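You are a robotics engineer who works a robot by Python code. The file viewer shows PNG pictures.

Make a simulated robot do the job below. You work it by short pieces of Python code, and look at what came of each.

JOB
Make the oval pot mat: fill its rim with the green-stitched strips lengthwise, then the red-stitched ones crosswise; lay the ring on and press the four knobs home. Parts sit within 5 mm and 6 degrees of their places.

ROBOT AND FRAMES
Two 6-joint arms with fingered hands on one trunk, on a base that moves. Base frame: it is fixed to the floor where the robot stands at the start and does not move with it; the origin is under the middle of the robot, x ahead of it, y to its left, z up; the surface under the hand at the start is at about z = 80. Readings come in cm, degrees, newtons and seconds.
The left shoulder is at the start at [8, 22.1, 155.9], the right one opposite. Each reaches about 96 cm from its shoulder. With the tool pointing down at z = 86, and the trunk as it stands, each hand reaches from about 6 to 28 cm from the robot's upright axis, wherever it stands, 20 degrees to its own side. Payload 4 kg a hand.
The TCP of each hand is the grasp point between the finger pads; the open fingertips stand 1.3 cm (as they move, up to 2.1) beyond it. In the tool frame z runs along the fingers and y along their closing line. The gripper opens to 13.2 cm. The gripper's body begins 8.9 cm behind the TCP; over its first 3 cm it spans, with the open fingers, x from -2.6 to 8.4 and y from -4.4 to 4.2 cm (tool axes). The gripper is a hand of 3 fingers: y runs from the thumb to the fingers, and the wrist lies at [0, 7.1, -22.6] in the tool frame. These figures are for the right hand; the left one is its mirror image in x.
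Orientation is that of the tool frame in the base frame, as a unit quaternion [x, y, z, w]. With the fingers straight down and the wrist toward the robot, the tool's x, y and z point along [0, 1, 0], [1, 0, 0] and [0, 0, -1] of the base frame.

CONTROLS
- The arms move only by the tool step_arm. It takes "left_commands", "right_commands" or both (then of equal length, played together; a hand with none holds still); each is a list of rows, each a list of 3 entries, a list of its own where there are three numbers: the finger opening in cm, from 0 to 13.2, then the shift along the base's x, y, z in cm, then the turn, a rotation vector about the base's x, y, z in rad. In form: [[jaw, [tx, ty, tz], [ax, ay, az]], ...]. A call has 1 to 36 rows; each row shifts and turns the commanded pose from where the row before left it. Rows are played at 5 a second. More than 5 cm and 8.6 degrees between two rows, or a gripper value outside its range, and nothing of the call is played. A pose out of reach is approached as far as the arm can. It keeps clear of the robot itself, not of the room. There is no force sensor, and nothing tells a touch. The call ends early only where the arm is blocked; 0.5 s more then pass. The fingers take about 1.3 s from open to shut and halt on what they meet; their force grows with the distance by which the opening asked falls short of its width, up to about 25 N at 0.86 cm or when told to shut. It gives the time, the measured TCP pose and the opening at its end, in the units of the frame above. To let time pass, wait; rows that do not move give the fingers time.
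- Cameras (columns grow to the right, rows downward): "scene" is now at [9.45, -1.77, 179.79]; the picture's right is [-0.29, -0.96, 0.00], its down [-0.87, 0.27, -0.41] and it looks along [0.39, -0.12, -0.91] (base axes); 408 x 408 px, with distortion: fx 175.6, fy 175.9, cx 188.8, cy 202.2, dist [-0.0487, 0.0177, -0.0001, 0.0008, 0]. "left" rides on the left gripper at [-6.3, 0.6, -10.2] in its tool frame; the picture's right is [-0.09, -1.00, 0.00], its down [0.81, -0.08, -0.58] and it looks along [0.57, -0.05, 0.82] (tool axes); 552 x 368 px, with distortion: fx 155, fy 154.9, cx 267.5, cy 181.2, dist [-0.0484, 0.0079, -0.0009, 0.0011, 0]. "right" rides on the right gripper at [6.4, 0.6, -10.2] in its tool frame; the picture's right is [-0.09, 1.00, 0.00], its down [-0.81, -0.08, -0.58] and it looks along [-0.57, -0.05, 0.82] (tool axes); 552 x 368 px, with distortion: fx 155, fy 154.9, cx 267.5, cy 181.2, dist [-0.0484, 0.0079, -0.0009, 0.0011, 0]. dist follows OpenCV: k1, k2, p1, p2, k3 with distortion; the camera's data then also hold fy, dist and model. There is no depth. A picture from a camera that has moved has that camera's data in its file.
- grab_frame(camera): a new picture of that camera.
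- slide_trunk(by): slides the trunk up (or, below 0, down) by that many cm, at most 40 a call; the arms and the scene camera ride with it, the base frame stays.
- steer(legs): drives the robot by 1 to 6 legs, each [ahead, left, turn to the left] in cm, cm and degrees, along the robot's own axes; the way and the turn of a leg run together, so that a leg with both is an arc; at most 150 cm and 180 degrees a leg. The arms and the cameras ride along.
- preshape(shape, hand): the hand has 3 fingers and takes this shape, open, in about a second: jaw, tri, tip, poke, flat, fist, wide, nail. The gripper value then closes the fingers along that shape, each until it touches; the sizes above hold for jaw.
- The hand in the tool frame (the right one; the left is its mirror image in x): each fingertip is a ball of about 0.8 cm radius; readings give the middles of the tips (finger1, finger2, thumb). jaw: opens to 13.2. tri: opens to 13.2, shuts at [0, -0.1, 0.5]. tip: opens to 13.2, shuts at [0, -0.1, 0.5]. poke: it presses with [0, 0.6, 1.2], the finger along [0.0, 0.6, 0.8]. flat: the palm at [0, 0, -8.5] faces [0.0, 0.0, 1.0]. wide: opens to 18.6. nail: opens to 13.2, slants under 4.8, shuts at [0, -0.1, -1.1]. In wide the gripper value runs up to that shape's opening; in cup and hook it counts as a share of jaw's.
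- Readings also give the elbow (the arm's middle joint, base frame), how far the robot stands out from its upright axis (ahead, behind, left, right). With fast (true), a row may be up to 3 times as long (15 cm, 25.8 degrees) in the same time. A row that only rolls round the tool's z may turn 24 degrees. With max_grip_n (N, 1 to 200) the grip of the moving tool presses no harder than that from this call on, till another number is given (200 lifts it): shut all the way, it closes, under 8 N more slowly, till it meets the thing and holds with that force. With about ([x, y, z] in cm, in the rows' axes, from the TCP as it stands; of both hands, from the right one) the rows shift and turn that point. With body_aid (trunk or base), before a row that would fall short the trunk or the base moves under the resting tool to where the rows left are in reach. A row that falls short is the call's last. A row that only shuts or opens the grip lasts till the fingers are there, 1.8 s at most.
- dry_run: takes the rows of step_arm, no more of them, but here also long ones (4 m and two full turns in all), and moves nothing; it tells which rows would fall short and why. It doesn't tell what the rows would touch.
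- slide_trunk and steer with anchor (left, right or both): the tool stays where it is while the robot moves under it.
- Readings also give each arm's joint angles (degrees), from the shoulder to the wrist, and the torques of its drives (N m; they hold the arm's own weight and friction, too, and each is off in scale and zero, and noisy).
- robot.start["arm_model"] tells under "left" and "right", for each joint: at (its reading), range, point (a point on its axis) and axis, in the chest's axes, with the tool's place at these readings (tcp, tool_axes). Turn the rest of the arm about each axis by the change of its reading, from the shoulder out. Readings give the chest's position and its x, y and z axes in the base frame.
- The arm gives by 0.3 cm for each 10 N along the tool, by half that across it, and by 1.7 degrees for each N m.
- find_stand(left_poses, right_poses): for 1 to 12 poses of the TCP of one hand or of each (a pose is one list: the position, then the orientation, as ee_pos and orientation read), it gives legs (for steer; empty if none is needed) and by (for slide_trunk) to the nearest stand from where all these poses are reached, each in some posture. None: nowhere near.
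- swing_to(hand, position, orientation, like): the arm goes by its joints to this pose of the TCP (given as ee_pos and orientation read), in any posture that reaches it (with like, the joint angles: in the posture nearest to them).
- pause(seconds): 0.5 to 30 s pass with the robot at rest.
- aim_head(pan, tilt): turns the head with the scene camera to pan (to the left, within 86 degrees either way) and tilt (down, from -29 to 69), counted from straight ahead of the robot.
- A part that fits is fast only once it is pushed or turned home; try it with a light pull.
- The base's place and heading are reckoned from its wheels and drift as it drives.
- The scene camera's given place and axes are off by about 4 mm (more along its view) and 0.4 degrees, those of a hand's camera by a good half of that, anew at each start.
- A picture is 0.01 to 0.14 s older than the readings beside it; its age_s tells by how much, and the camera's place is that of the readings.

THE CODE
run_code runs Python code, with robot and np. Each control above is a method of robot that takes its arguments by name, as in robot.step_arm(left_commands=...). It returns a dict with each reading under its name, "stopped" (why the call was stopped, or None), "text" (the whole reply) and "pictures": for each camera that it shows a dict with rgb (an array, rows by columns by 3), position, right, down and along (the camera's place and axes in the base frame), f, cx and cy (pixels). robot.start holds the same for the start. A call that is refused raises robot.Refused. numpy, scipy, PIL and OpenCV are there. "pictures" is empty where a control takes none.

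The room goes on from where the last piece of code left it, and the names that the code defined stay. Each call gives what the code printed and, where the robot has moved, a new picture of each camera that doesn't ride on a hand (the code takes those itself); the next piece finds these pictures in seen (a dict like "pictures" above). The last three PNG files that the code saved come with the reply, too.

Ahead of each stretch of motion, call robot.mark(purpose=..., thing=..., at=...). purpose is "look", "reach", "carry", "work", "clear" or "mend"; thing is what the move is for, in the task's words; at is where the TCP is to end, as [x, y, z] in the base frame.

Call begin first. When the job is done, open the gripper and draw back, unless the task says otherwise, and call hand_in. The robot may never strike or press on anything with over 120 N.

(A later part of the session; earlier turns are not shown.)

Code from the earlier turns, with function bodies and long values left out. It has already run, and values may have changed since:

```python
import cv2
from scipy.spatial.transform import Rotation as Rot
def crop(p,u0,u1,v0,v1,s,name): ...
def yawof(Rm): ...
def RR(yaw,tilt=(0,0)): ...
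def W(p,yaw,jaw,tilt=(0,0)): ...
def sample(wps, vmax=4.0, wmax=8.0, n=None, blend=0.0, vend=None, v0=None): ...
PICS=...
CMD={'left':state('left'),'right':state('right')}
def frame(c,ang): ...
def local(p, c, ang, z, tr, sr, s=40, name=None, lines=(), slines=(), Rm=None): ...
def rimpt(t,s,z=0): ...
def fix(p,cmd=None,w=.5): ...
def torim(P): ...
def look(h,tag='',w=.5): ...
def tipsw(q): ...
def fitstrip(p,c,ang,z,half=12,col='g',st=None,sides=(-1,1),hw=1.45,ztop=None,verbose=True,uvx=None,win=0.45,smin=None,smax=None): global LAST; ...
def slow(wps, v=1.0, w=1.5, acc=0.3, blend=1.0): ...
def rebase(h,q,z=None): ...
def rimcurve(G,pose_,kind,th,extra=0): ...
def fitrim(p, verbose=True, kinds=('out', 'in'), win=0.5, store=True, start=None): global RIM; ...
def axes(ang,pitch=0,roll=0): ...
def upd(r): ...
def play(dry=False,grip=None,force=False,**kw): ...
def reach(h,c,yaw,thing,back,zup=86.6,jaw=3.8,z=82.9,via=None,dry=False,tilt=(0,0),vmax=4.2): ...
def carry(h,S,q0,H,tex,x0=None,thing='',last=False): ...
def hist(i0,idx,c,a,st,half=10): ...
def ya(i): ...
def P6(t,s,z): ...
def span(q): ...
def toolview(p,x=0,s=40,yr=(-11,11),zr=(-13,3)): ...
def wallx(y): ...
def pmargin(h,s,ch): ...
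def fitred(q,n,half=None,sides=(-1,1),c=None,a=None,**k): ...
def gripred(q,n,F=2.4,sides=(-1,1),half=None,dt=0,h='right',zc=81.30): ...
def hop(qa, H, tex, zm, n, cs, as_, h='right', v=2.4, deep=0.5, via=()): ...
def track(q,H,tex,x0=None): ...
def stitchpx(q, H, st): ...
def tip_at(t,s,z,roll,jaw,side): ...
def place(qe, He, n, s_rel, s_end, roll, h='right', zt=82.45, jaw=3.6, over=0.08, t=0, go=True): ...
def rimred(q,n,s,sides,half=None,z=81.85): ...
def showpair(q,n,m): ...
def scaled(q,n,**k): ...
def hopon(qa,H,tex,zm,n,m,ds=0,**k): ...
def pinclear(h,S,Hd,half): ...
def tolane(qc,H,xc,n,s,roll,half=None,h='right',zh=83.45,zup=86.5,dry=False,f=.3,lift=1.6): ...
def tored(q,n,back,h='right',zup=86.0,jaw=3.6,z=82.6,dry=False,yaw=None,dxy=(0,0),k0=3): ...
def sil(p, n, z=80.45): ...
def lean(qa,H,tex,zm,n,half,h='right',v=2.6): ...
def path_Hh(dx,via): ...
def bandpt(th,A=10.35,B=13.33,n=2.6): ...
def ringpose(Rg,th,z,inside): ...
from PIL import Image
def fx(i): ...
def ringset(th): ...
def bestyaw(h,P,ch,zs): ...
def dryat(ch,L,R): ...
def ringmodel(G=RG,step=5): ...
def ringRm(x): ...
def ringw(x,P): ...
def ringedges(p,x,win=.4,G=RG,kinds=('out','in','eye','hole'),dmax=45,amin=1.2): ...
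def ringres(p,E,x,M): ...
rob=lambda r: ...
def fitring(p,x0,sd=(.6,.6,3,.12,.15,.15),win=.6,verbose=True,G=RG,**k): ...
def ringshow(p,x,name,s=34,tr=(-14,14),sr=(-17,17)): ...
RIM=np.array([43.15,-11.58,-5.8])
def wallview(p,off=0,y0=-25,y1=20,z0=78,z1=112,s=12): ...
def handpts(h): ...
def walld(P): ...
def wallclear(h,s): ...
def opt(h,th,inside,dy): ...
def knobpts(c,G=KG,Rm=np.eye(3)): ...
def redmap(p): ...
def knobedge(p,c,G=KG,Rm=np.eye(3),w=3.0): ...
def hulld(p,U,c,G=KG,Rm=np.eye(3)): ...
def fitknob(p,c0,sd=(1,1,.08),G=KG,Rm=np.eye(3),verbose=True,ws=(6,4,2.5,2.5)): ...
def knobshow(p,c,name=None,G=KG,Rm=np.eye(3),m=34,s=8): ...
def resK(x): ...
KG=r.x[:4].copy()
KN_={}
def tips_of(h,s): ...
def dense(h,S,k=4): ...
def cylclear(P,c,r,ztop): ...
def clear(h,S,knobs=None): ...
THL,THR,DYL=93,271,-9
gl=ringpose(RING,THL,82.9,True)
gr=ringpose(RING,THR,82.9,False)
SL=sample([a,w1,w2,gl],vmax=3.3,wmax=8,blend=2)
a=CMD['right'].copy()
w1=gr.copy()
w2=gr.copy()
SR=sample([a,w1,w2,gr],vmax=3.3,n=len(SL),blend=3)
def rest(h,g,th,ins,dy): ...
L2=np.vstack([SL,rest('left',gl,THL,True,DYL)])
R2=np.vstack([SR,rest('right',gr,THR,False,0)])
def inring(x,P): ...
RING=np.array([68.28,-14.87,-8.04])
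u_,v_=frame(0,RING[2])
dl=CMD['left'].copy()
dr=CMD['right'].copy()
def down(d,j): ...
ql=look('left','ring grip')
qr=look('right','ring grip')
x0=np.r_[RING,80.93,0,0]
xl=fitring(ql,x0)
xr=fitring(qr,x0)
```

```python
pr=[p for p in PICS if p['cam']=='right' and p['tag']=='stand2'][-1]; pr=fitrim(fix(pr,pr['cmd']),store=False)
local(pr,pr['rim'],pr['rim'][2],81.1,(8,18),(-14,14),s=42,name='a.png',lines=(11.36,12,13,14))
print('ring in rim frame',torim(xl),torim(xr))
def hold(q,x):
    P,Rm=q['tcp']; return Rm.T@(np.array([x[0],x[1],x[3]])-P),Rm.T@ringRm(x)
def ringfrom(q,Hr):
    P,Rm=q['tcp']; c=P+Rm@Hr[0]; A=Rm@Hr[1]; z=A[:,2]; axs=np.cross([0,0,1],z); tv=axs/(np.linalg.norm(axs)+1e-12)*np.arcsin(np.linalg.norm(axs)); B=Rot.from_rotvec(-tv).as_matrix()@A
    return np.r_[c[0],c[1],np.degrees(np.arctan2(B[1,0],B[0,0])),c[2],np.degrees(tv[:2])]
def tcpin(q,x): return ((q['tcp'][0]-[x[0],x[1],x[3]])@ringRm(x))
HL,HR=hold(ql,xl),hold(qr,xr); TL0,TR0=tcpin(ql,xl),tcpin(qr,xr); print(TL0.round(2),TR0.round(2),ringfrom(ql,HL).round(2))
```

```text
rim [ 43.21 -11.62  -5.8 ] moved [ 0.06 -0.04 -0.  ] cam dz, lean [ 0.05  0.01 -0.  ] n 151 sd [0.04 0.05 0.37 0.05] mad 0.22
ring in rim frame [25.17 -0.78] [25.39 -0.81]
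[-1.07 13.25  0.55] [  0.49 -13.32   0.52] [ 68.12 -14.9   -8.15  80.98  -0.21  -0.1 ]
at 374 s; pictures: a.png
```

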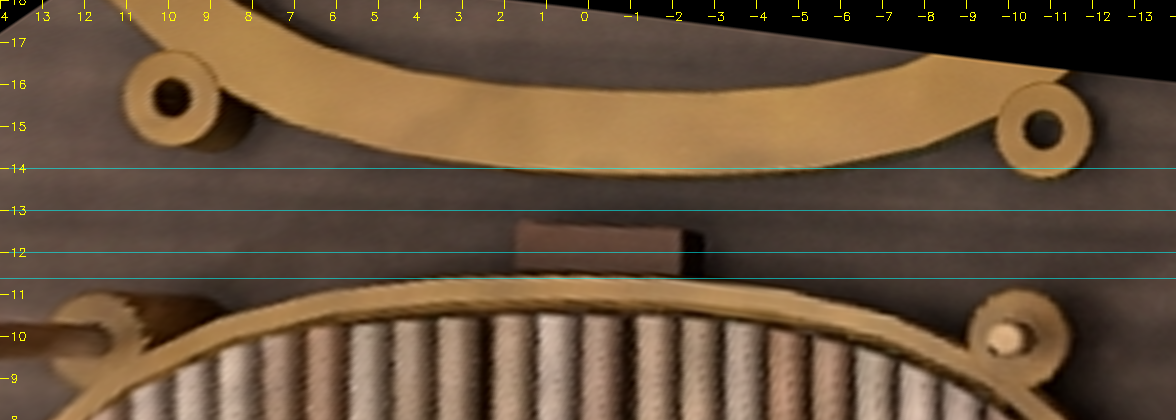

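```python
def tostate(P,Rm,jaw,ref):
    z=-Rm[:,2]; axs=np.cross([0,0,1],z); tv=axs/(np.linalg.norm(axs)+1e-12)*np.arctan2(np.linalg.norm(axs),z[2]); y=yawof(Rot.from_rotvec(-tv).as_matrix()@Rm)
    return W(P,ref+(y-ref+180)%360-180,jaw,np.degrees(tv[:2]))
def rigid(h,x0,X):
    s=CMD[h]; R0_=RR(s[3],s[4:6]); c0=np.array([x0[0],x0[1],x0[3]]); out=[]
    for x in X:
        dR=ringRm(x)@ringRm(x0).T; out.append(tostate(np.array([x[0],x[1],x[3]])+dR@(s[:3]-c0),dR@R0_,s[6],s[3]))
    return np.array(out)
def r2s(x): return np.array([x[0],x[1],x[3],x[2],x[4],x[5],0.])
def s2r(s): return np.array([s[0],s[1],s[3],s[2],s[4],s[5]])
def both(tag,sd=(.3,.3,1,.3,1.5,1.5),win=.5):
    global ql,qr,xl,xr
    ql=look('left',tag); qr=look('right',tag); xl=fitring(ql,ringfrom(ql,HL),sd=sd,win=win); xr=fitring(qr,ringfrom(qr,HR),sd=sd,win=win)
    print('TCP in ring: left',tcpin(ql,xl).round(2),(tcpin(ql,xl)-TL0).round(2),'right',tcpin(qr,xr).round(2),(tcpin(qr,xr)-TR0).round(2))
    Image.fromarray(np.vstack([cv2.resize(q_['rgb'],None,fx=2,fy=2,interpolation=cv2.INTER_CUBIC) for q_ in (ql,qr)])).save('a.png')
XR=np.array([68.23,-14.92,-8.2,80.93,0,0]); uR,vR=frame(0,RIM[2])
a=r2s(XR); b=a.copy(); b[2]+=1.35; c=b.copy(); c[:3]+=-1.8*uR+[0,0,.1]
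X=[s2r(s) for s in slow([a,b,c],v=1.0,acc=.35,blend=.5)]; print(len(X))
L,R_=rigid('left',XR,X),rigid('right',XR,X); clear('left',L); clear('right',R_)
robot.mark(purpose='carry',thing='ring',at=[float(v) for v in R_[-1][:3]])
play(left=L,right=R_,grip=4); XR=X[-1].copy(); both('ring lifted')
```

```text
5
left wall 4.8 knobs {'K1': np.float64(2.5), 'K2': np.float64(0.9), 'K3': np.float64(3.5), 'K4': np.float64(8.9)} pins 10.0
right wall 2.5 knobs {'K1': np.float64(25.2), 'K2': np.float64(22.4), 'K3': np.float64(10.7), 'K4': np.float64(7.2)} pins 11.9
left pos [67.1  -1.48 82.88] yaw -104.36 tilt [-0.1   0.13] w 1.14 tips [[-1.22, 1.4, 0.47], [1.19, 1.32, 0.53], [0.03, -1.35, 0.34]] q [-16.5, 26.1, 0.0, 67.5, -40.0, -94.2, -90.6] chest [5.51, -14.72, 139.27] t 375.4 stopped None
   err [-0.11 -0.04  0.01 -0.06 -0.1   0.13] tq [-0.28, 13.62, 1.19, 9.44, -0.77, -0.23, -0.15]
right pos [ 65.11 -27.89  82.82] yaw -97.45 tilt [-0.12 -0.11] w 1.77 tips [[1.15, 1.51, 0.42], [-1.23, 1.63, 0.49], [0.01, -1.63, 0.36]] q [-2.4, 20.2, 0.0, 76.4, 39.2, -88.7, 101.4] chest [5.51, -14.72, 139.27] t 375.4 stopped None
   err [ 0.06  0.08 -0.03 -0.07 -0.12 -0.11] tq [-1.45, 11.51, 0.39, 5.4, 0.46, 0.1, -0.18]
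meas-cmd [-0.07 -0.02  0.04] yaw -0.07 tilt [-0.01  0.15]
meas-cmd [ 0.17  0.11 -0.02] yaw -0.04 tilt [-0.09 -0.07]
ring [ 66.54 -14.76  -8.92  82.2   -0.36   2.66] n 43 sd [0.05 0.03 0.24 0.09 0.21 0.49] mad 0.37
ring [ 67.25 -14.73  -9.75  81.67   4.01   0.25] n 40 sd [0.03 0.02 0.4  0.08 0.36 0.49] mad 0.29
TCP in ring: left [-1.47 13.24  0.81] [-0.4  -0.02  0.26] right [  0.12 -13.24   2.08] [-0.36  0.08  1.56]
at 376 s; pictures: scene, a.png
```

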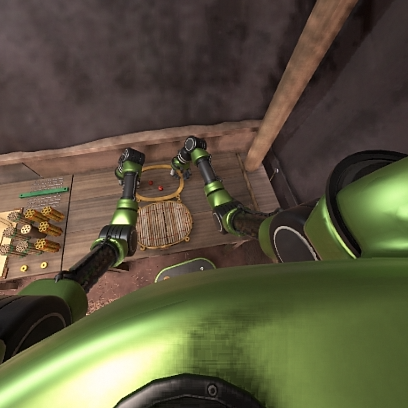

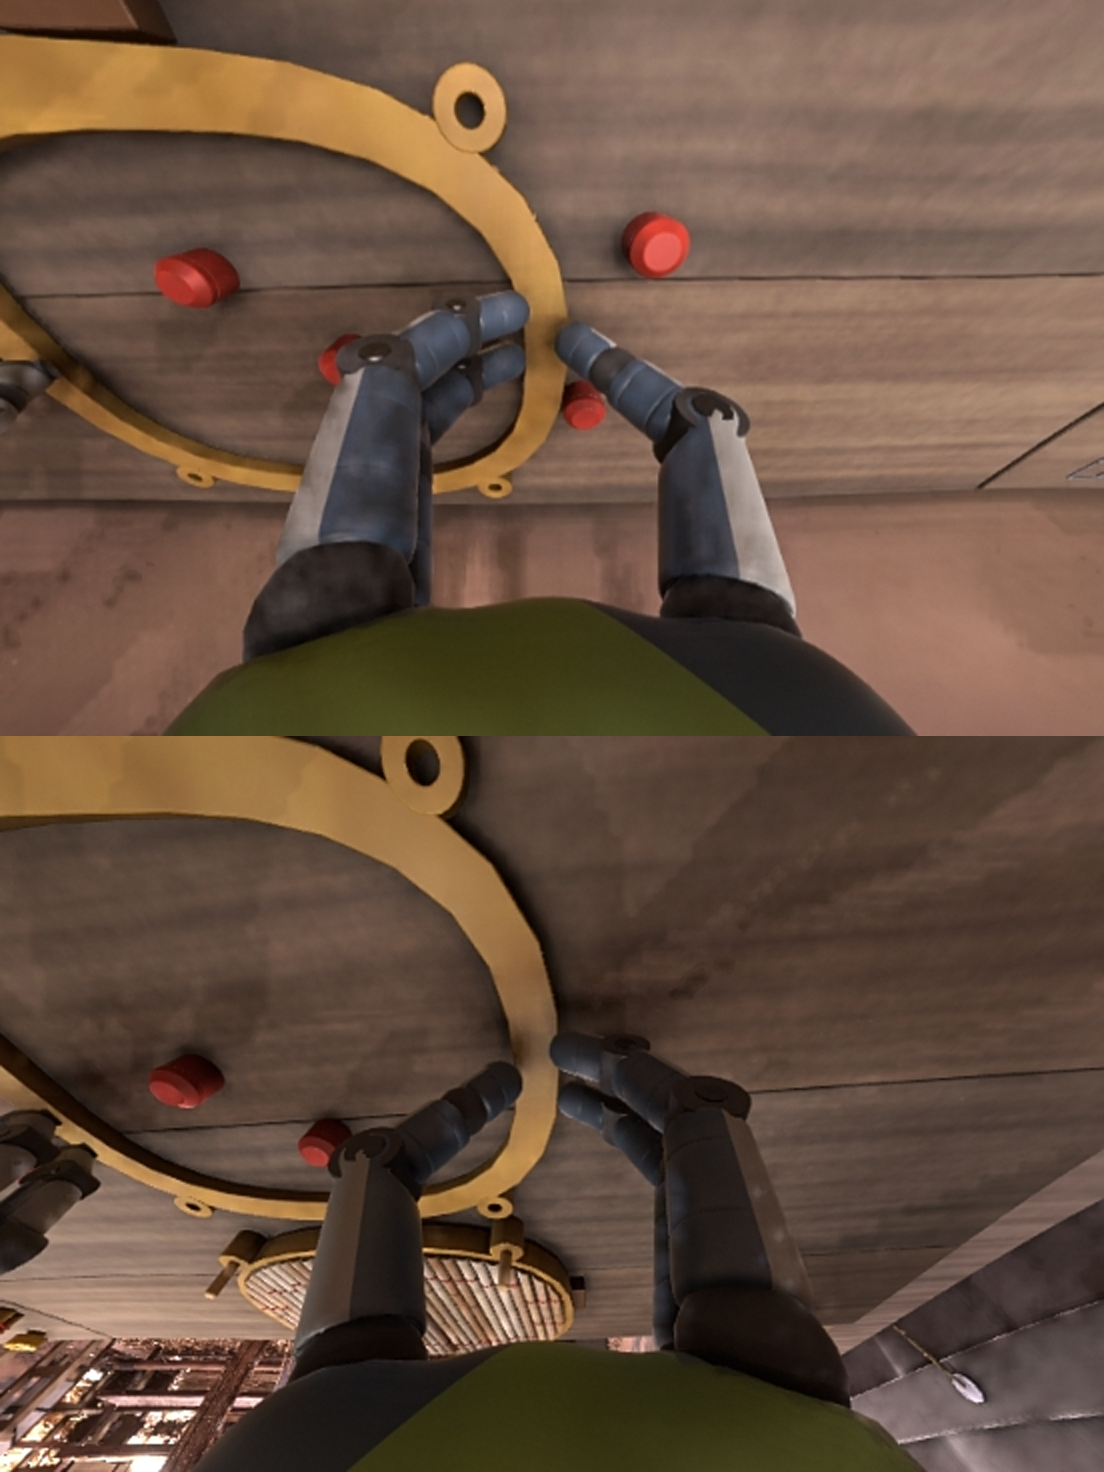

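```python
ql=look('left','ring fell'); qr=look('right','ring fell')
for q_ in (ql,qr):
    best=None
    for dx in (0,-.6,-1.2):
        for da in (-1,0,1):
            x=fitring(q_,[68.23+dx,-14.85,-8.2+da,80.93,0,0],verbose=False,win=.7); n=len(LAST['E'])
            if best is None or n>best[0]: best=(n,x)
    x=fitring(q_,best[1])
    if q_ is ql: xl=x
    else: xr=x
print(inring(xl,tipsw(ql)),inring(xr,tipsw(qr)),torim(xl),torim(xr))
ringshow(ql,xl,'b.png',sr=(-17,21),s=30); ringshow(qr,xr,'c.png',s=30);
Image.fromarray(np.vstack([cv2.resize(q_['rgb'],None,fx=2,fy=2,interpolation=cv2.INTER_CUBIC) for q_ in (ql,qr)])).save('a.png')
for n in KN_: print(n,KN_[n].round(2),end=' '); fitknob(ql,KN_[n],G=KG)
```

```text
meas-cmd [-0.08 -0.02  0.04] yaw -0.07 tilt [-0.01  0.16]
meas-cmd [ 0.17  0.11 -0.02] yaw -0.04 tilt [-0.09 -0.06]
ring [ 67.16 -14.65 -11.14  80.95  -0.25  -0.14] n 128 sd [0.02 0.02 0.09 0.02 0.07 0.13] mad 0.32
ring [ 67.36 -14.75 -11.32  80.97   0.     0.03] n 66 sd [0.02 0.02 0.14 0.03 0.09 0.14] mad 0.22
[[-3.83 11.62  1.53]
 [-1.42 11.56  1.45]
 [-2.43 14.29  1.66]] [[  1.65 -14.77   1.45]
 [ -0.71 -15.05   1.38]
 [  0.3  -11.72   1.5 ]] [24.2  -0.63] [24.41 -0.71]
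K1 [64.49  3.47 80.06] knob [64.52  3.38 80.16] n 48 sd [0.02 0.02 0.04] px 0.15
K2 [72.41  0.1  80.08] knob [72.44  0.07 80.09] n 47 sd [0.06 0.01 0.06] px 0.14
K3 [ 67.69 -11.11  80.11] knob [ 67.73 -11.02  80.13] n 20 sd [0.05 0.08 0.08] px 0.12
K4 [ 62.75 -15.6   80.08] knob [ 62.7  -15.47  80.15] n 48 sd [0.01 0.05 0.04] px 0.07
at 376 s; pictures: b.png, c.png, a.png
```

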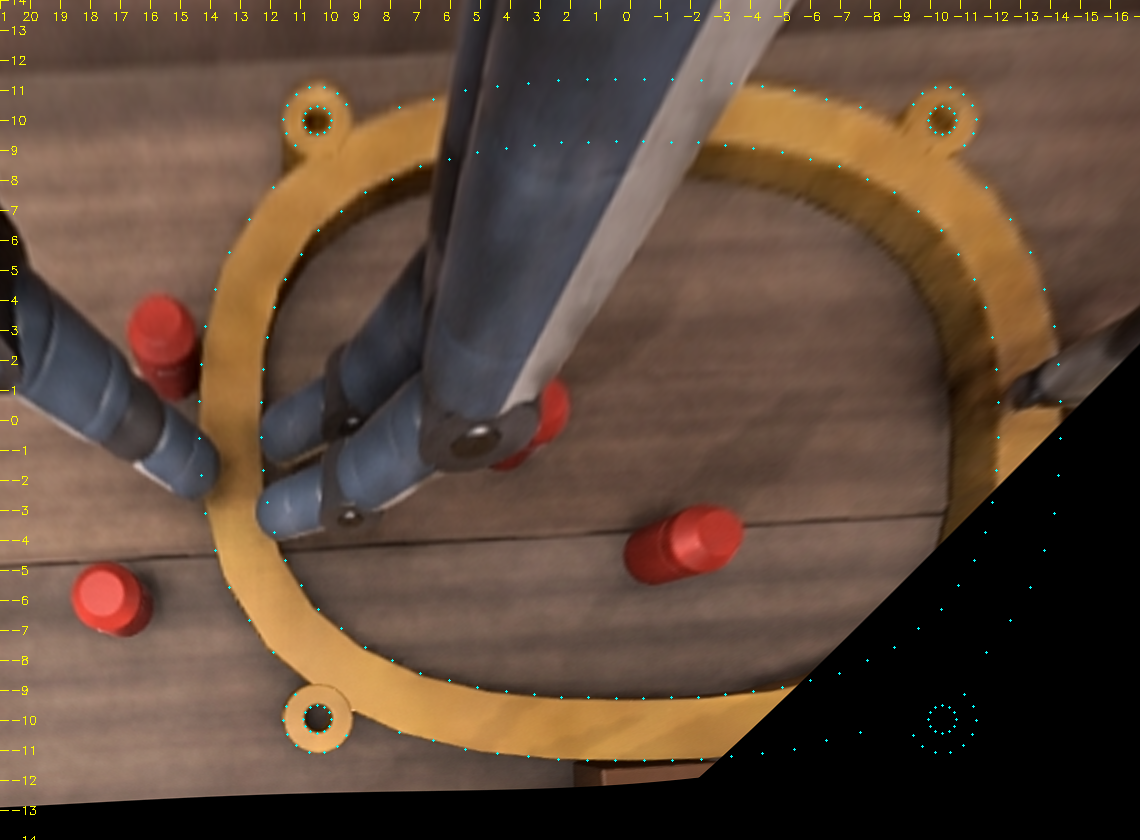

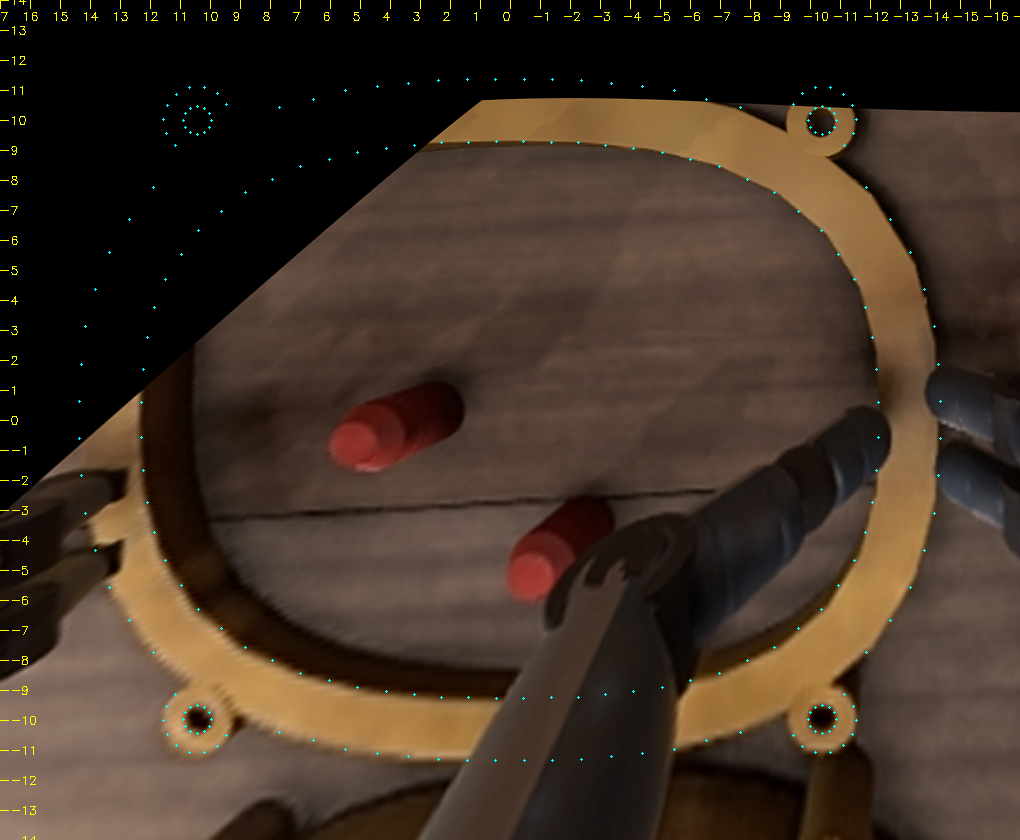

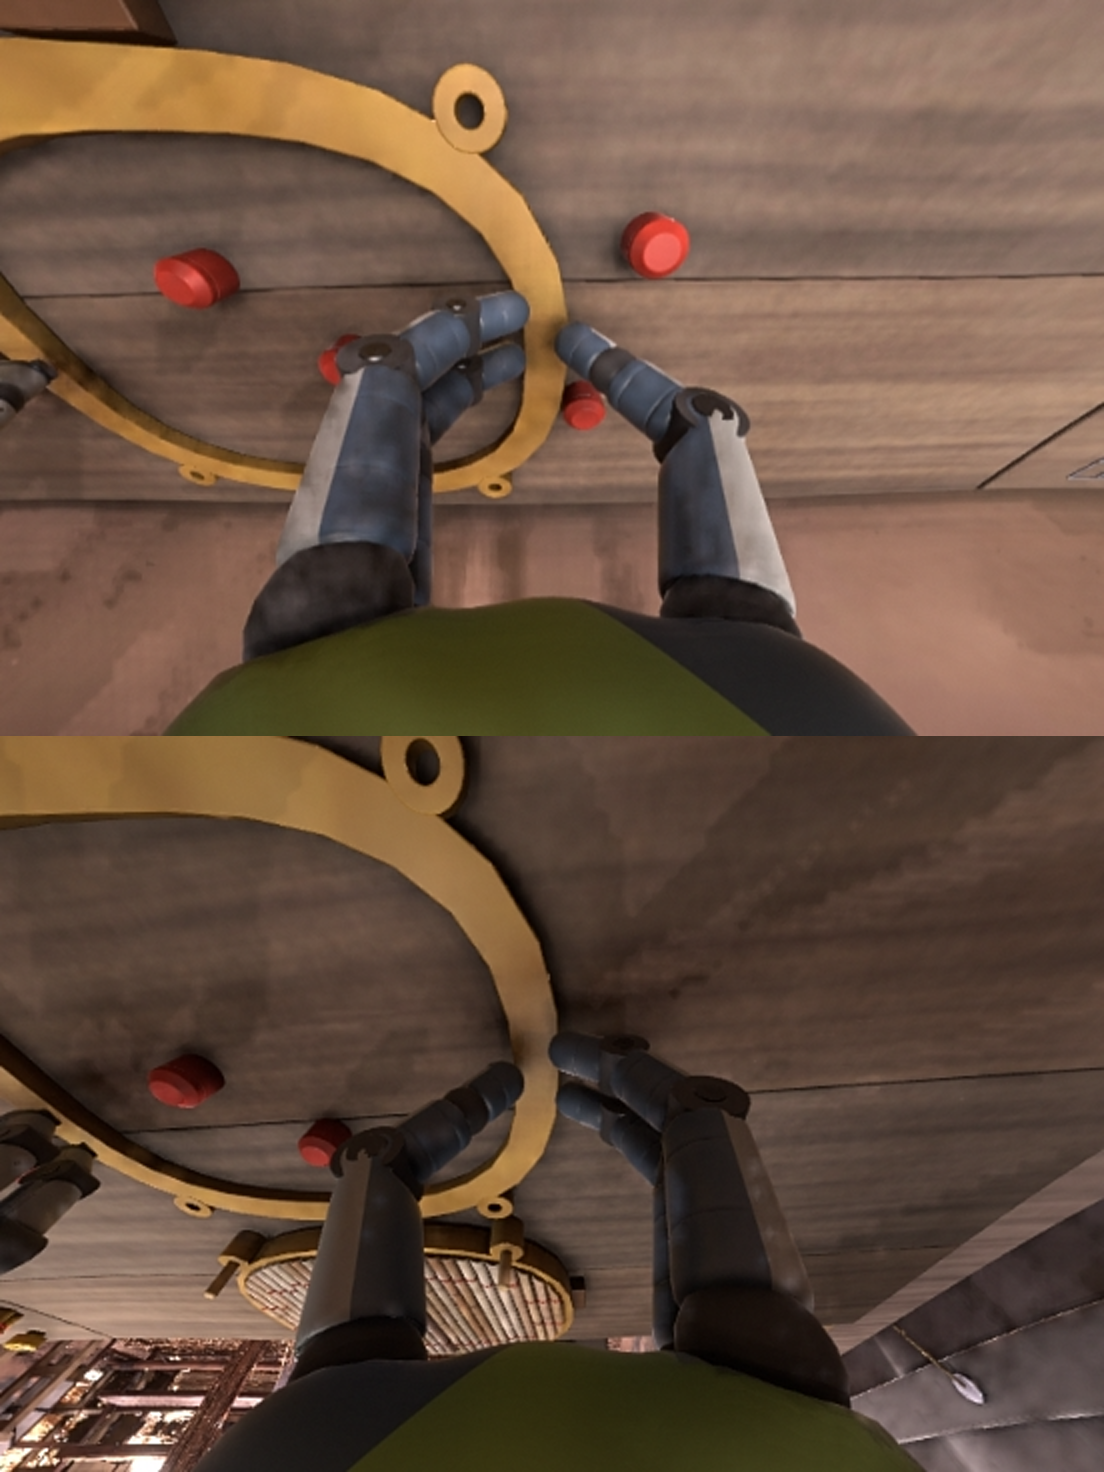

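```python
RING=np.array([67.26,-14.7,-11.23])
ims=[]
for i in range(17,32):
    p=PICS[i]
    print(i,p['cam'],p['tag'],None if p['ee'] is None else p['ee'][0].round(2),p.get('tips'))
for i in (19,20,22,23,24,26,27,28,29):
    p=PICS[i]
    if p['cam']=='left':
        im=crop(p,190,370,110,230,3,None).copy(); cv2.putText(im,'%d %s'%(i,p['tag']),(5,20),0,.6,(255,255,0),1); ims.append(im)
while len(ims)%2: ims.append(ims[0]*0)
Image.fromarray(np.vstack([np.hstack(ims[i:i+2]) for i in range(0,len(ims),2)])).save('a.png')
```

```text
17 scene fell None None
18 right fell [ 48.64 -38.08  96.17] [[1.24, 7.41, 0.5], [-1.22, 7.39, 0.55], [0.05, -7.51, 0.39]]
19 left nailopen [ 51.74 -12.68  87.38] [[-1.17, 6.74, 0.75], [1.24, 6.85, 0.71], [-0.03, -7.28, 0.42]]
20 left nailhover [49.64 -7.39 85.85] [[-1.2, 3.05, -0.91], [1.19, 3.02, -1.01], [0.01, -3.09, -1.03]]
21 right nail [ 48.65 -38.11  96.16] [[1.24, 7.41, 0.5], [-1.22, 7.39, 0.55], [0.05, -7.51, 0.39]]
22 left nailgrip [49.24 -7.25 80.81] [[-1.11, 2.08, -1.14], [1.17, 2.0, -1.05], [0.04, -2.14, -1.22]]
23 left hoverG2place [ 51.19 -12.76  82.5 ] [[-1.18, 0.55, -1.19], [1.16, 0.37, -1.14], [0.0, -0.48, -1.34]]
24 left nailgrip2 [49.57 -7.35 80.66] [[-1.2, 2.02, -1.05], [1.2, 2.02, -1.04], [0.0, -2.02, -1.28]]
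25 right nailgrip2 [ 48.64 -38.1   96.16] [[1.24, 7.41, 0.5], [-1.22, 7.39, 0.55], [0.05, -7.51, 0.39]]
26 left naildown [49.46 -7.81 80.23] [[-1.21, 2.81, -1.08], [1.19, 2.72, -1.14], [0.05, -2.83, -1.25]]
27 left naildown2 [49.61 -7.83 80.09] [[-1.21, 2.81, -1.08], [1.19, 2.72, -1.14], [-0.06, -2.85, -1.24]]
28 left nailshut [49.69 -7.75 80.25] [[-1.19, 2.04, -1.09], [1.14, 1.97, -1.15], [-0.01, -2.36, -1.21]]
29 left hoverG2place [ 49.76 -12.43  81.48] [[-1.22, 0.41, -1.13], [1.14, 0.35, -1.18], [-0.03, -0.63, -1.24]]
30 left jawdown [49.79 -7.89 81.86] [[-1.18, 2.7, 0.51], [1.15, 2.71, 0.52], [0.03, -2.66, 0.37]]
31 left jawshut [49.65 -7.94 81.79] [[-1.24, 2.07, 0.48], [1.23, 2.01, 0.48], [-0.07, -2.39, 0.43]]
at 376 s; pictures: a.png
```

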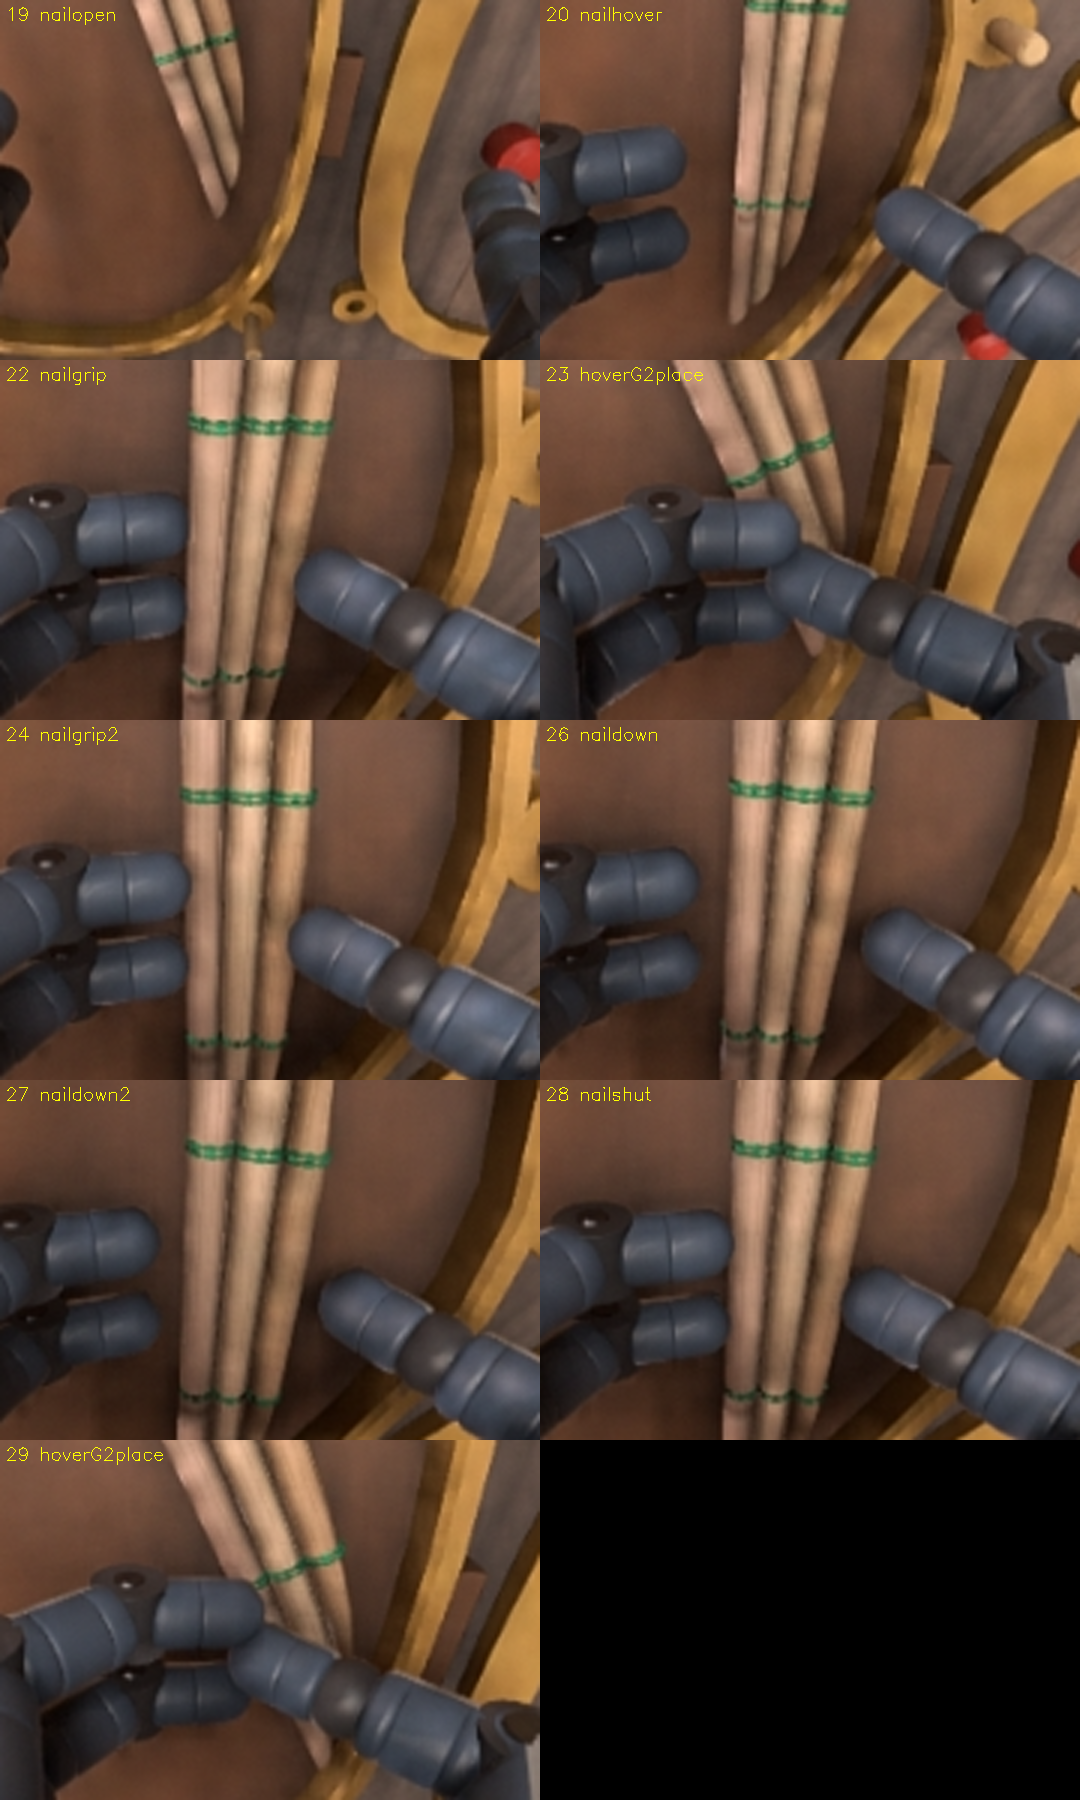

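```python
rebase('left',ql); rebase('right',qr)
THL,THR=91.8,271.8
dl=ringpose(xl,THL,81.32,True); dr=ringpose(xr,THR,81.30,False)
for d,x,sg in ((dl,xl,1),(dr,xr,-1)): d[:3]-=sg*.04*frame(0,x[2])[1]; d[6]=3.0
print(dl.round(2),dr.round(2))
def regrip(h,d,j):
    a=CMD[h].copy(); m0=a+(d-a)*.6; m0[2]=a[2]; m0[6]=d[6]; m1=d.copy(); m1[2]=82.55; m2=d.copy(); m2[2]=81.7; c=d.copy(); c[6]=j
    return np.array([m0,m1,m1-[0,0,.25,0,0,0,0],m2,d,c])
L,R_=regrip('left',dl,1.45),regrip('right',dr,1.45); clear('left',L); clear('right',R_)
robot.mark(purpose='mend',thing='ring',at=[float(x) for x in dr[:3]])
play(left=L,right=R_,grip=2.7)
ql=look('left','ring grip',w=0); qr=look('right','ring grip',w=0)
x0=np.r_[RING,80.95,0,0]; xl=fitring(ql,x0); xr=fitring(qr,x0)
HL,HR=hold(ql,xl),hold(qr,xr); TL0,TR0=tcpin(ql,xl),tcpin(qr,xr); print(TL0.round(2),TR0.round(2),span(ql),span(qr))
print(inring(xl,tipsw(ql)),inring(xr,tipsw(qr)))
Image.fromarray(np.vstack([crop(q_,190,350,120,220,6,None) for q_ in (ql,qr)])).save('a.png')
```

```text
[  69.02   -1.48   81.32 -100.1     0.      0.      3.  ] [  65.46  -27.92   81.3  -100.27    0.      0.      3.  ]
left wall 4.2 knobs {'K1': np.float64(2.6), 'K2': np.float64(1.1), 'K3': np.float64(2.8), 'K4': np.float64(8.0)} pins 10.3
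right wall 2.8 knobs {'K1': np.float64(24.1), 'K2': np.float64(21.4), 'K3': np.float64(9.6), 'K4': np.float64(6.1)} pins 12.1
left pos [68.99 -1.51 81.5 ] yaw -100.10 tilt [-0.26 -0.32] w 1.93 tips [[-1.2, 1.65, 0.57], [1.2, 1.68, 0.52], [0.03, -1.92, 0.35]] q [-15.8, 30.8, 0.0, 57.5, -39.7, -92.1, -84.0] chest [5.38, -14.76, 139.28] t 378.0 stopped None
   err [-0.03 -0.03  0.18  0.   -0.26 -0.32] tq [0.42, 13.95, 0.71, 7.67, -0.58, -0.03, -0.14]
right pos [ 65.4  -27.83  81.36] yaw -100.10 tilt [ 0.45 -0.15] w 2.13 tips [[1.21, 1.7, 0.43], [-1.23, 1.75, 0.5], [-0.02, -1.82, 0.4]] q [-2.2, 20.2, 0.0, 73.9, 39.5, -85.1, 101.7] chest [5.38, -14.76, 139.28] t 378.0 stopped None
   err [-0.06  0.09  0.06  0.18  0.45 -0.15] tq [0.45, 9.6, 0.67, 4.13, -0.22, 0.06, -0.23]
meas-cmd [-0.02 -0.02  0.17] yaw 0.0 tilt [-0.18 -0.33]
meas-cmd [ 0.01 -0.01  0.08] yaw 0.23 tilt [ 0.37 -0.14]
ring [ 67.05 -14.58 -11.19  81.03  -0.18  -0.06] n 89 sd [0.03 0.02 0.14 0.03 0.09 0.14] mad 0.25
ring [ 67.33 -14.69 -11.2   80.84  -0.06  -0.01] n 65 sd [0.02 0.02 0.14 0.03 0.09 0.13] mad 0.21
[-0.63 13.21  0.5 ] [  0.75 -13.35   0.53] 3.58 3.54
[[-1.79 11.54 -0.08]
 [ 0.61 11.56 -0.01]
 [-0.63 15.13  0.15]] [[  2.   -15.02   0.09]
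 [ -0.44 -15.12   0.01]
 [  0.7  -11.53   0.14]]
at 378 s; pictures: scene, a.png
```

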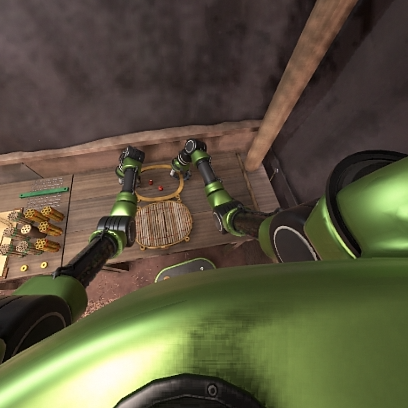

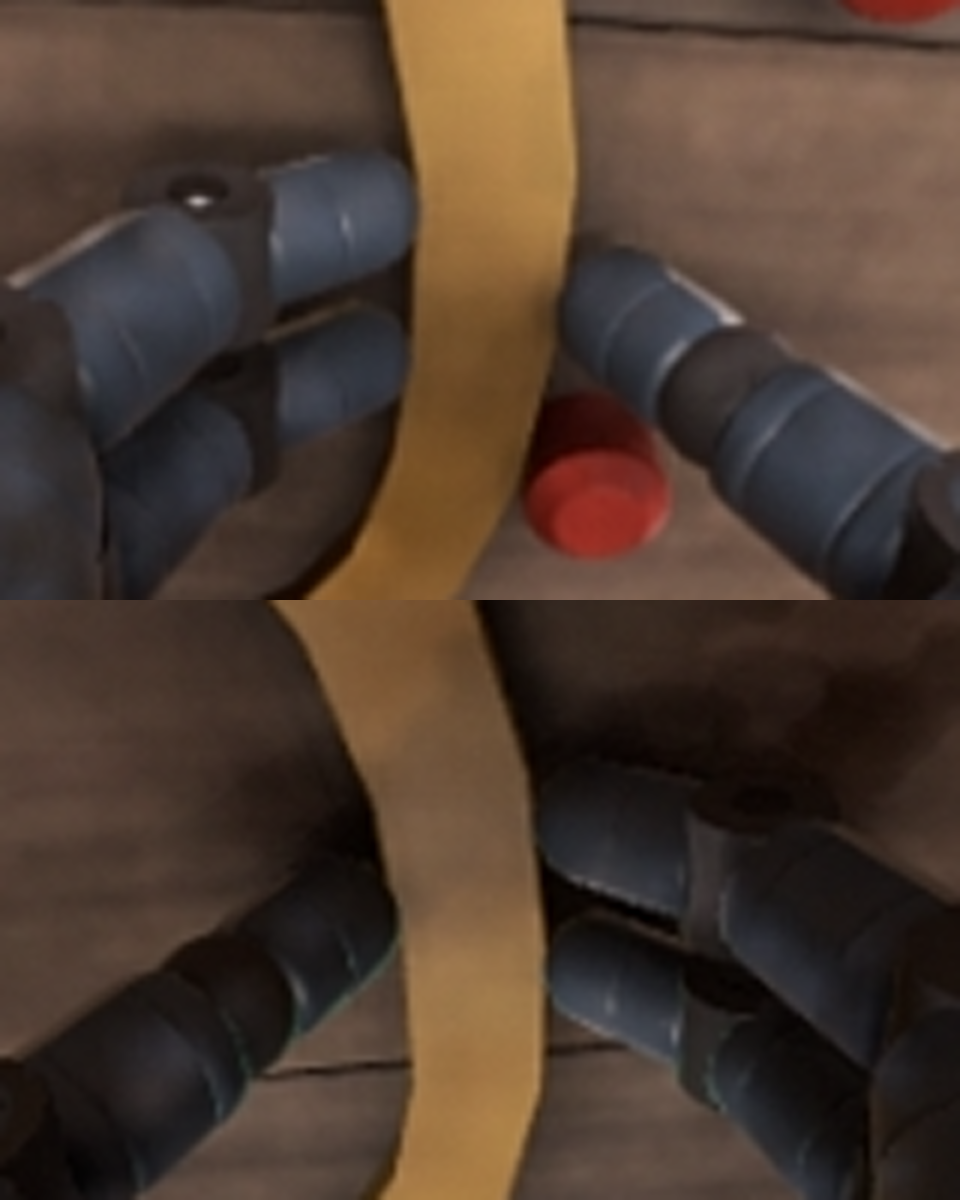

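```python
XR=np.array([67.19,-14.64,-11.2,80.93,0,0]); tg=rimpt(23.33,-1.0)
def step(dz,pitch,f): return np.r_[XR[:2]+(tg[:2]-XR[:2])*f,XR[2]+(RIM[2]-XR[2])*f,XR[3]+dz,pitch*vR[0],pitch*vR[1]]
X=[step(.28,.3,0),step(.8,1.7,.04),step(1.1,2.6,.38),step(1.1,2.6,.83),step(.85,2.6,1),step(.55,2.6,1)]
L,R_=rigid('left',XR,X),rigid('right',XR,X); clear('left',L); clear('right',R_)
robot.mark(purpose='carry',thing='ring',at=[float(v) for v in R_[-1][:3]])
play(left=L,right=R_); XR=X[-1].copy(); both('ring on block'); print(torim(xl),torim(xr))
```

```text
left wall 3.8 knobs {'K1': np.float64(1.6), 'K2': np.float64(1.1), 'K3': np.float64(3.3), 'K4': np.float64(8.0)} pins 10.1
right wall 2.4 knobs {'K1': np.float64(24.8), 'K2': np.float64(22.2), 'K3': np.float64(10.4), 'K4': np.float64(6.7)} pins 12.2
left pos [67.01 -1.71 82.03] yaw -94.70 tilt [0.55 2.27] w 1.35 tips [[-1.19, 1.48, 0.58], [1.14, 1.43, 0.52], [0.03, -1.67, 0.49]] q [-16.7, 30.2, 0.0, 59.4, -39.4, -99.1, -81.7] chest [5.41, -14.78, 139.29] t 379.8 stopped None
   err [ 0.15 -0.05  0.13 -0.    0.29 -0.32] tq [-0.34, 13.85, 0.64, 7.28, -0.4, -0.3, -0.19]
right pos [ 65.8  -28.38  81.88] yaw -94.93 tilt [0.57 2.61] w 1.59 tips [[1.2, 1.48, 0.49], [-1.14, 1.69, 0.49], [-0.05, -1.59, 0.44]] q [-1.6, 23.8, 0.0, 69.3, 40.3, -90.1, 98.4] chest [5.41, -14.78, 139.29] t 379.8 stopped None
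   err [-0.   -0.06  0.07 -0.05  0.31  0.03] tq [0.08, 10.75, 0.59, 4.59, 0.15, 0.18, -0.32]
meas-cmd [ 0.09 -0.08  0.17] yaw 0.01 tilt [ 0.29 -0.39]
meas-cmd [ 0.   -0.01  0.08] yaw -0.06 tilt [0.27 0.11]
ring [ 66.89 -14.71  -9.57  80.83  -0.3   -0.52] n 119 sd [0.02 0.01 0.09 0.04 0.09 0.28] mad 0.33
ring [ 67.16 -14.86  -8.82  81.01   1.01   0.24] n 39 sd [0.03 0.03 0.32 0.13 0.7  0.44] mad 0.35
TCP in ring: left [-2.13 12.83  1.23] [-1.51 -0.39  0.73] right [  0.72 -13.5    1.07] [-0.03 -0.15  0.54]
[23.93 -0.71] [24.22 -0.83]
at 380 s; pictures: scene, a.png
```

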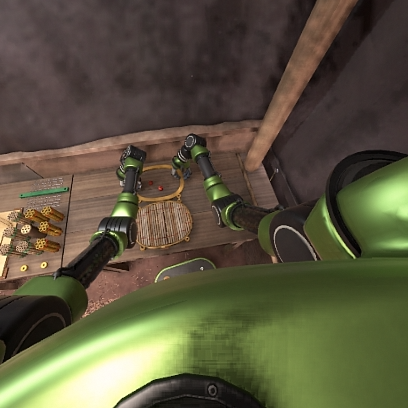

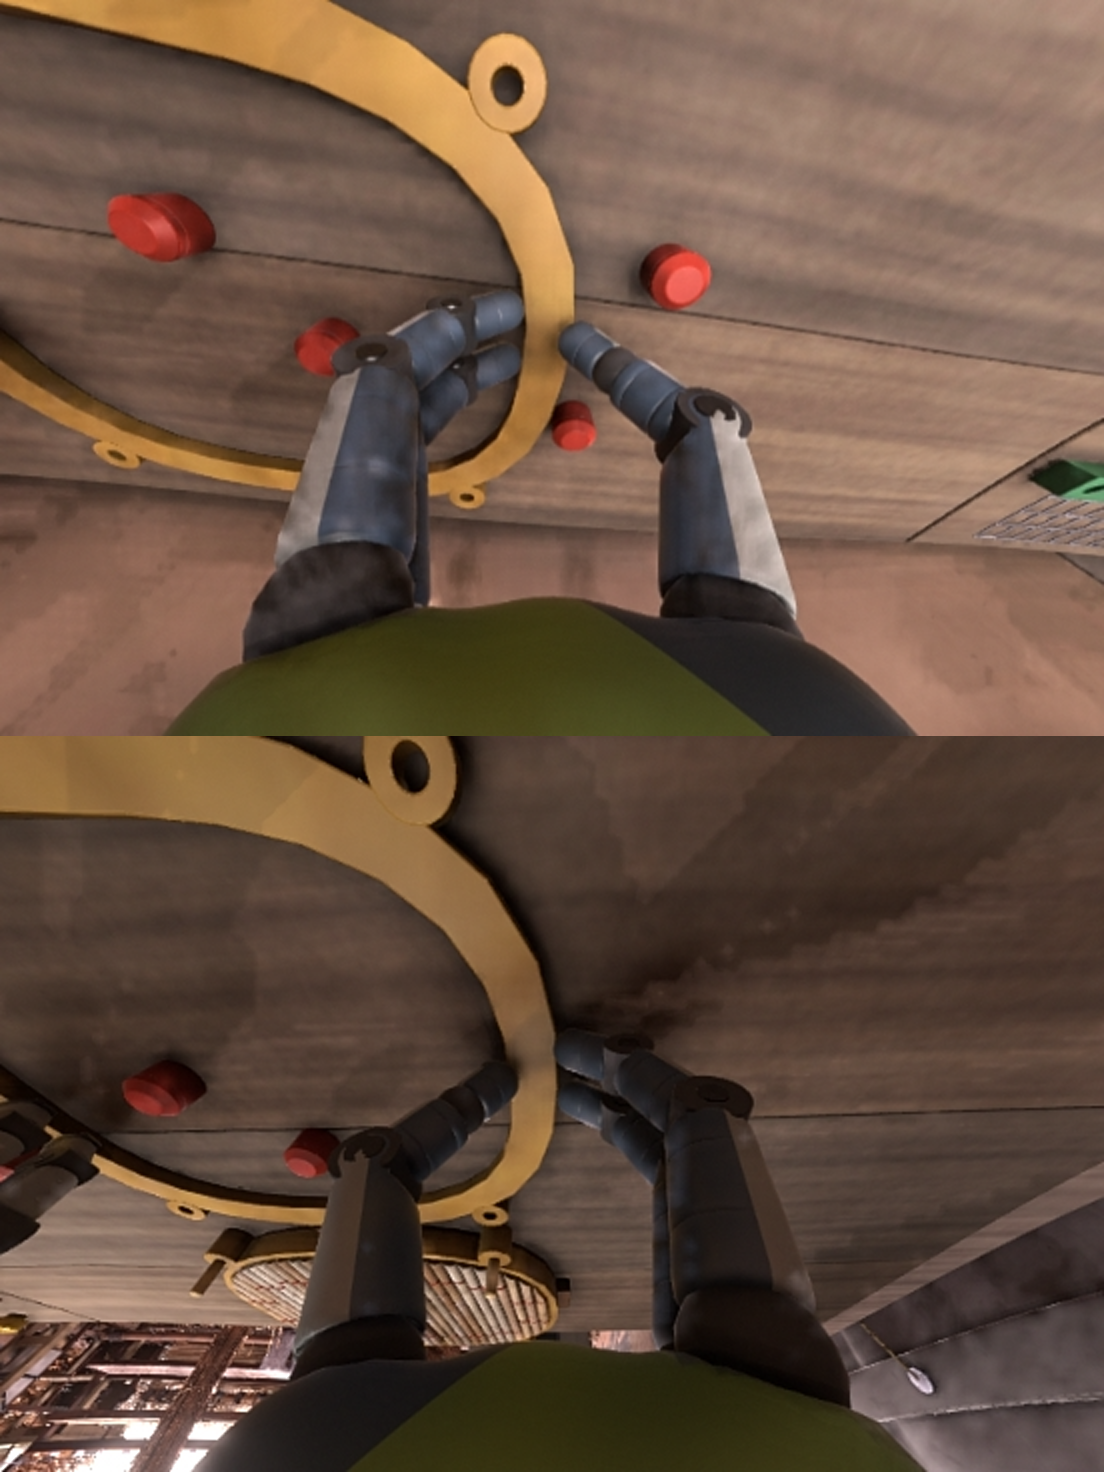

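```python
ql=look('left','ring at block'); qr=look('right','ring at block')
xl=fitring(ql,[66.95,-14.72,-9.57,80.95,0,0],sd=(.6,.6,3,.15,.3,.3)); xr=fitring(qr,[67.15,-14.8,-9.57,80.92,0,0],sd=(.6,.6,3,.15,.3,.3)); print(torim(xl),torim(xr))
for n in ('K1','K2'): print(n,end=' '); fitknob(ql,KN_[n],G=KG)
RING=(xl[:3]+xr[:3])/2
rebase('left',ql); rebase('right',qr)
def ringhand(x,t,s,z,dy,jaw): u,v=frame(0,x[2]); return W(np.array([x[0],x[1],z])+t*u+s*v,x[2]-90+dy,jaw)
dl=ringhand(xl,-.1,13.27,81.32,0,3.0); a=CMD['left'].copy()
m0=a.copy(); m0[2]=82.2; m0[6]=3.0; m1=a+(dl-a)*.65; m1[2]=82.4; m1[6]=3.0; m2=dl.copy(); m2[2]=82.2; m3=dl.copy(); m3[2]=81.65; c=dl.copy(); c[6]=1.45
L=np.array([m0,m1,m2,m3,dl,c]); o=CMD['right'].copy(); o[6]=3.3; R_=np.array([o]*6); clear('left',L)
robot.mark(purpose='mend',thing='ring',at=[float(x) for x in dl[:3]])
play(left=L,right=R_,grip=2.8)
ql=look('left','ring grip',w=0); xl=fitring(ql,np.r_[xl[:3],81.0,0,0])
HL=hold(ql,xl); TL0=tcpin(ql,xl); print(TL0.round(2),span(ql)); print(inring(xl,tipsw(ql)))
crop(ql,190,350,120,220,6,'a.png');
```

```text
meas-cmd [ 0.09 -0.08  0.17] yaw 0.01 tilt [ 0.29 -0.39]
meas-cmd [ 0.   -0.01  0.08] yaw -0.06 tilt [0.27 0.11]
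ring [ 66.89 -14.71  -9.63  80.86  -0.27  -0.25] n 118 sd [0.02 0.01 0.09 0.03 0.08 0.21] mad 0.34
ring [ 67.21 -14.88  -9.76  80.84  -0.1    0.07] n 61 sd [0.02 0.02 0.15 0.04 0.11 0.22] mad 0.21
[23.94 -0.71] [24.27 -0.85]
K1 knob [64.4   3.39 80.12] n 48 sd [0.01 0.02 0.04] px 0.13
K2 knob [72.31  0.12 80.03] n 48 sd [0.05 0.01 0.05] px 0.14
left wall 4.2 knobs {'K1': np.float64(1.4), 'K2': np.float64(1.1), 'K3': np.float64(2.7), 'K4': np.float64(7.4)} pins 10.2
left pos [69.01 -1.61 81.36] yaw -99.76 tilt [-0.21  0.25] w 2.22 tips [[-1.18, 1.71, 0.51], [1.19, 1.79, 0.57], [0.01, -1.88, 0.23]] q [-16.0, 31.2, 0.0, 56.8, -39.6, -92.5, -83.7] chest [5.47, -14.84, 139.2] t 382.1 stopped None
   err [-0.   -0.    0.04 -0.12 -0.21  0.25] tq [0.26, 13.44, 0.56, 7.5, -0.66, 0.03, -0.15]
right pos [ 65.71 -28.38  81.74] yaw -94.93 tilt [0.46 2.62] w 3.28 tips [[1.23, 2.39, 0.48], [-1.25, 2.34, 0.49], [-0.02, -2.57, 0.37]] q [-1.5, 23.7, 0.0, 69.2, 40.3, -90.0, 98.3] chest [5.47, -14.84, 139.2] t 382.1 stopped None
   err [-0.09 -0.06 -0.11 -0.02  0.03 -0.03] tq [-0.99, 12.09, 0.53, 5.39, 0.43, 0.04, -0.17]
meas-cmd [-0.02  0.    0.06] yaw -0.04 tilt [-0.15  0.17]
ring [ 66.92 -14.72  -9.32  80.99  -0.09  -0.03] n 91 sd [0.03 0.02 0.18 0.03 0.11 0.14] mad 0.20
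[-0.08 13.28  0.41] 3.63
[[-1.27 11.57 -0.09]
 [ 1.1  11.48 -0.16]
 [-0.06 15.16  0.18]]
at 382 s; pictures: scene, a.png
```

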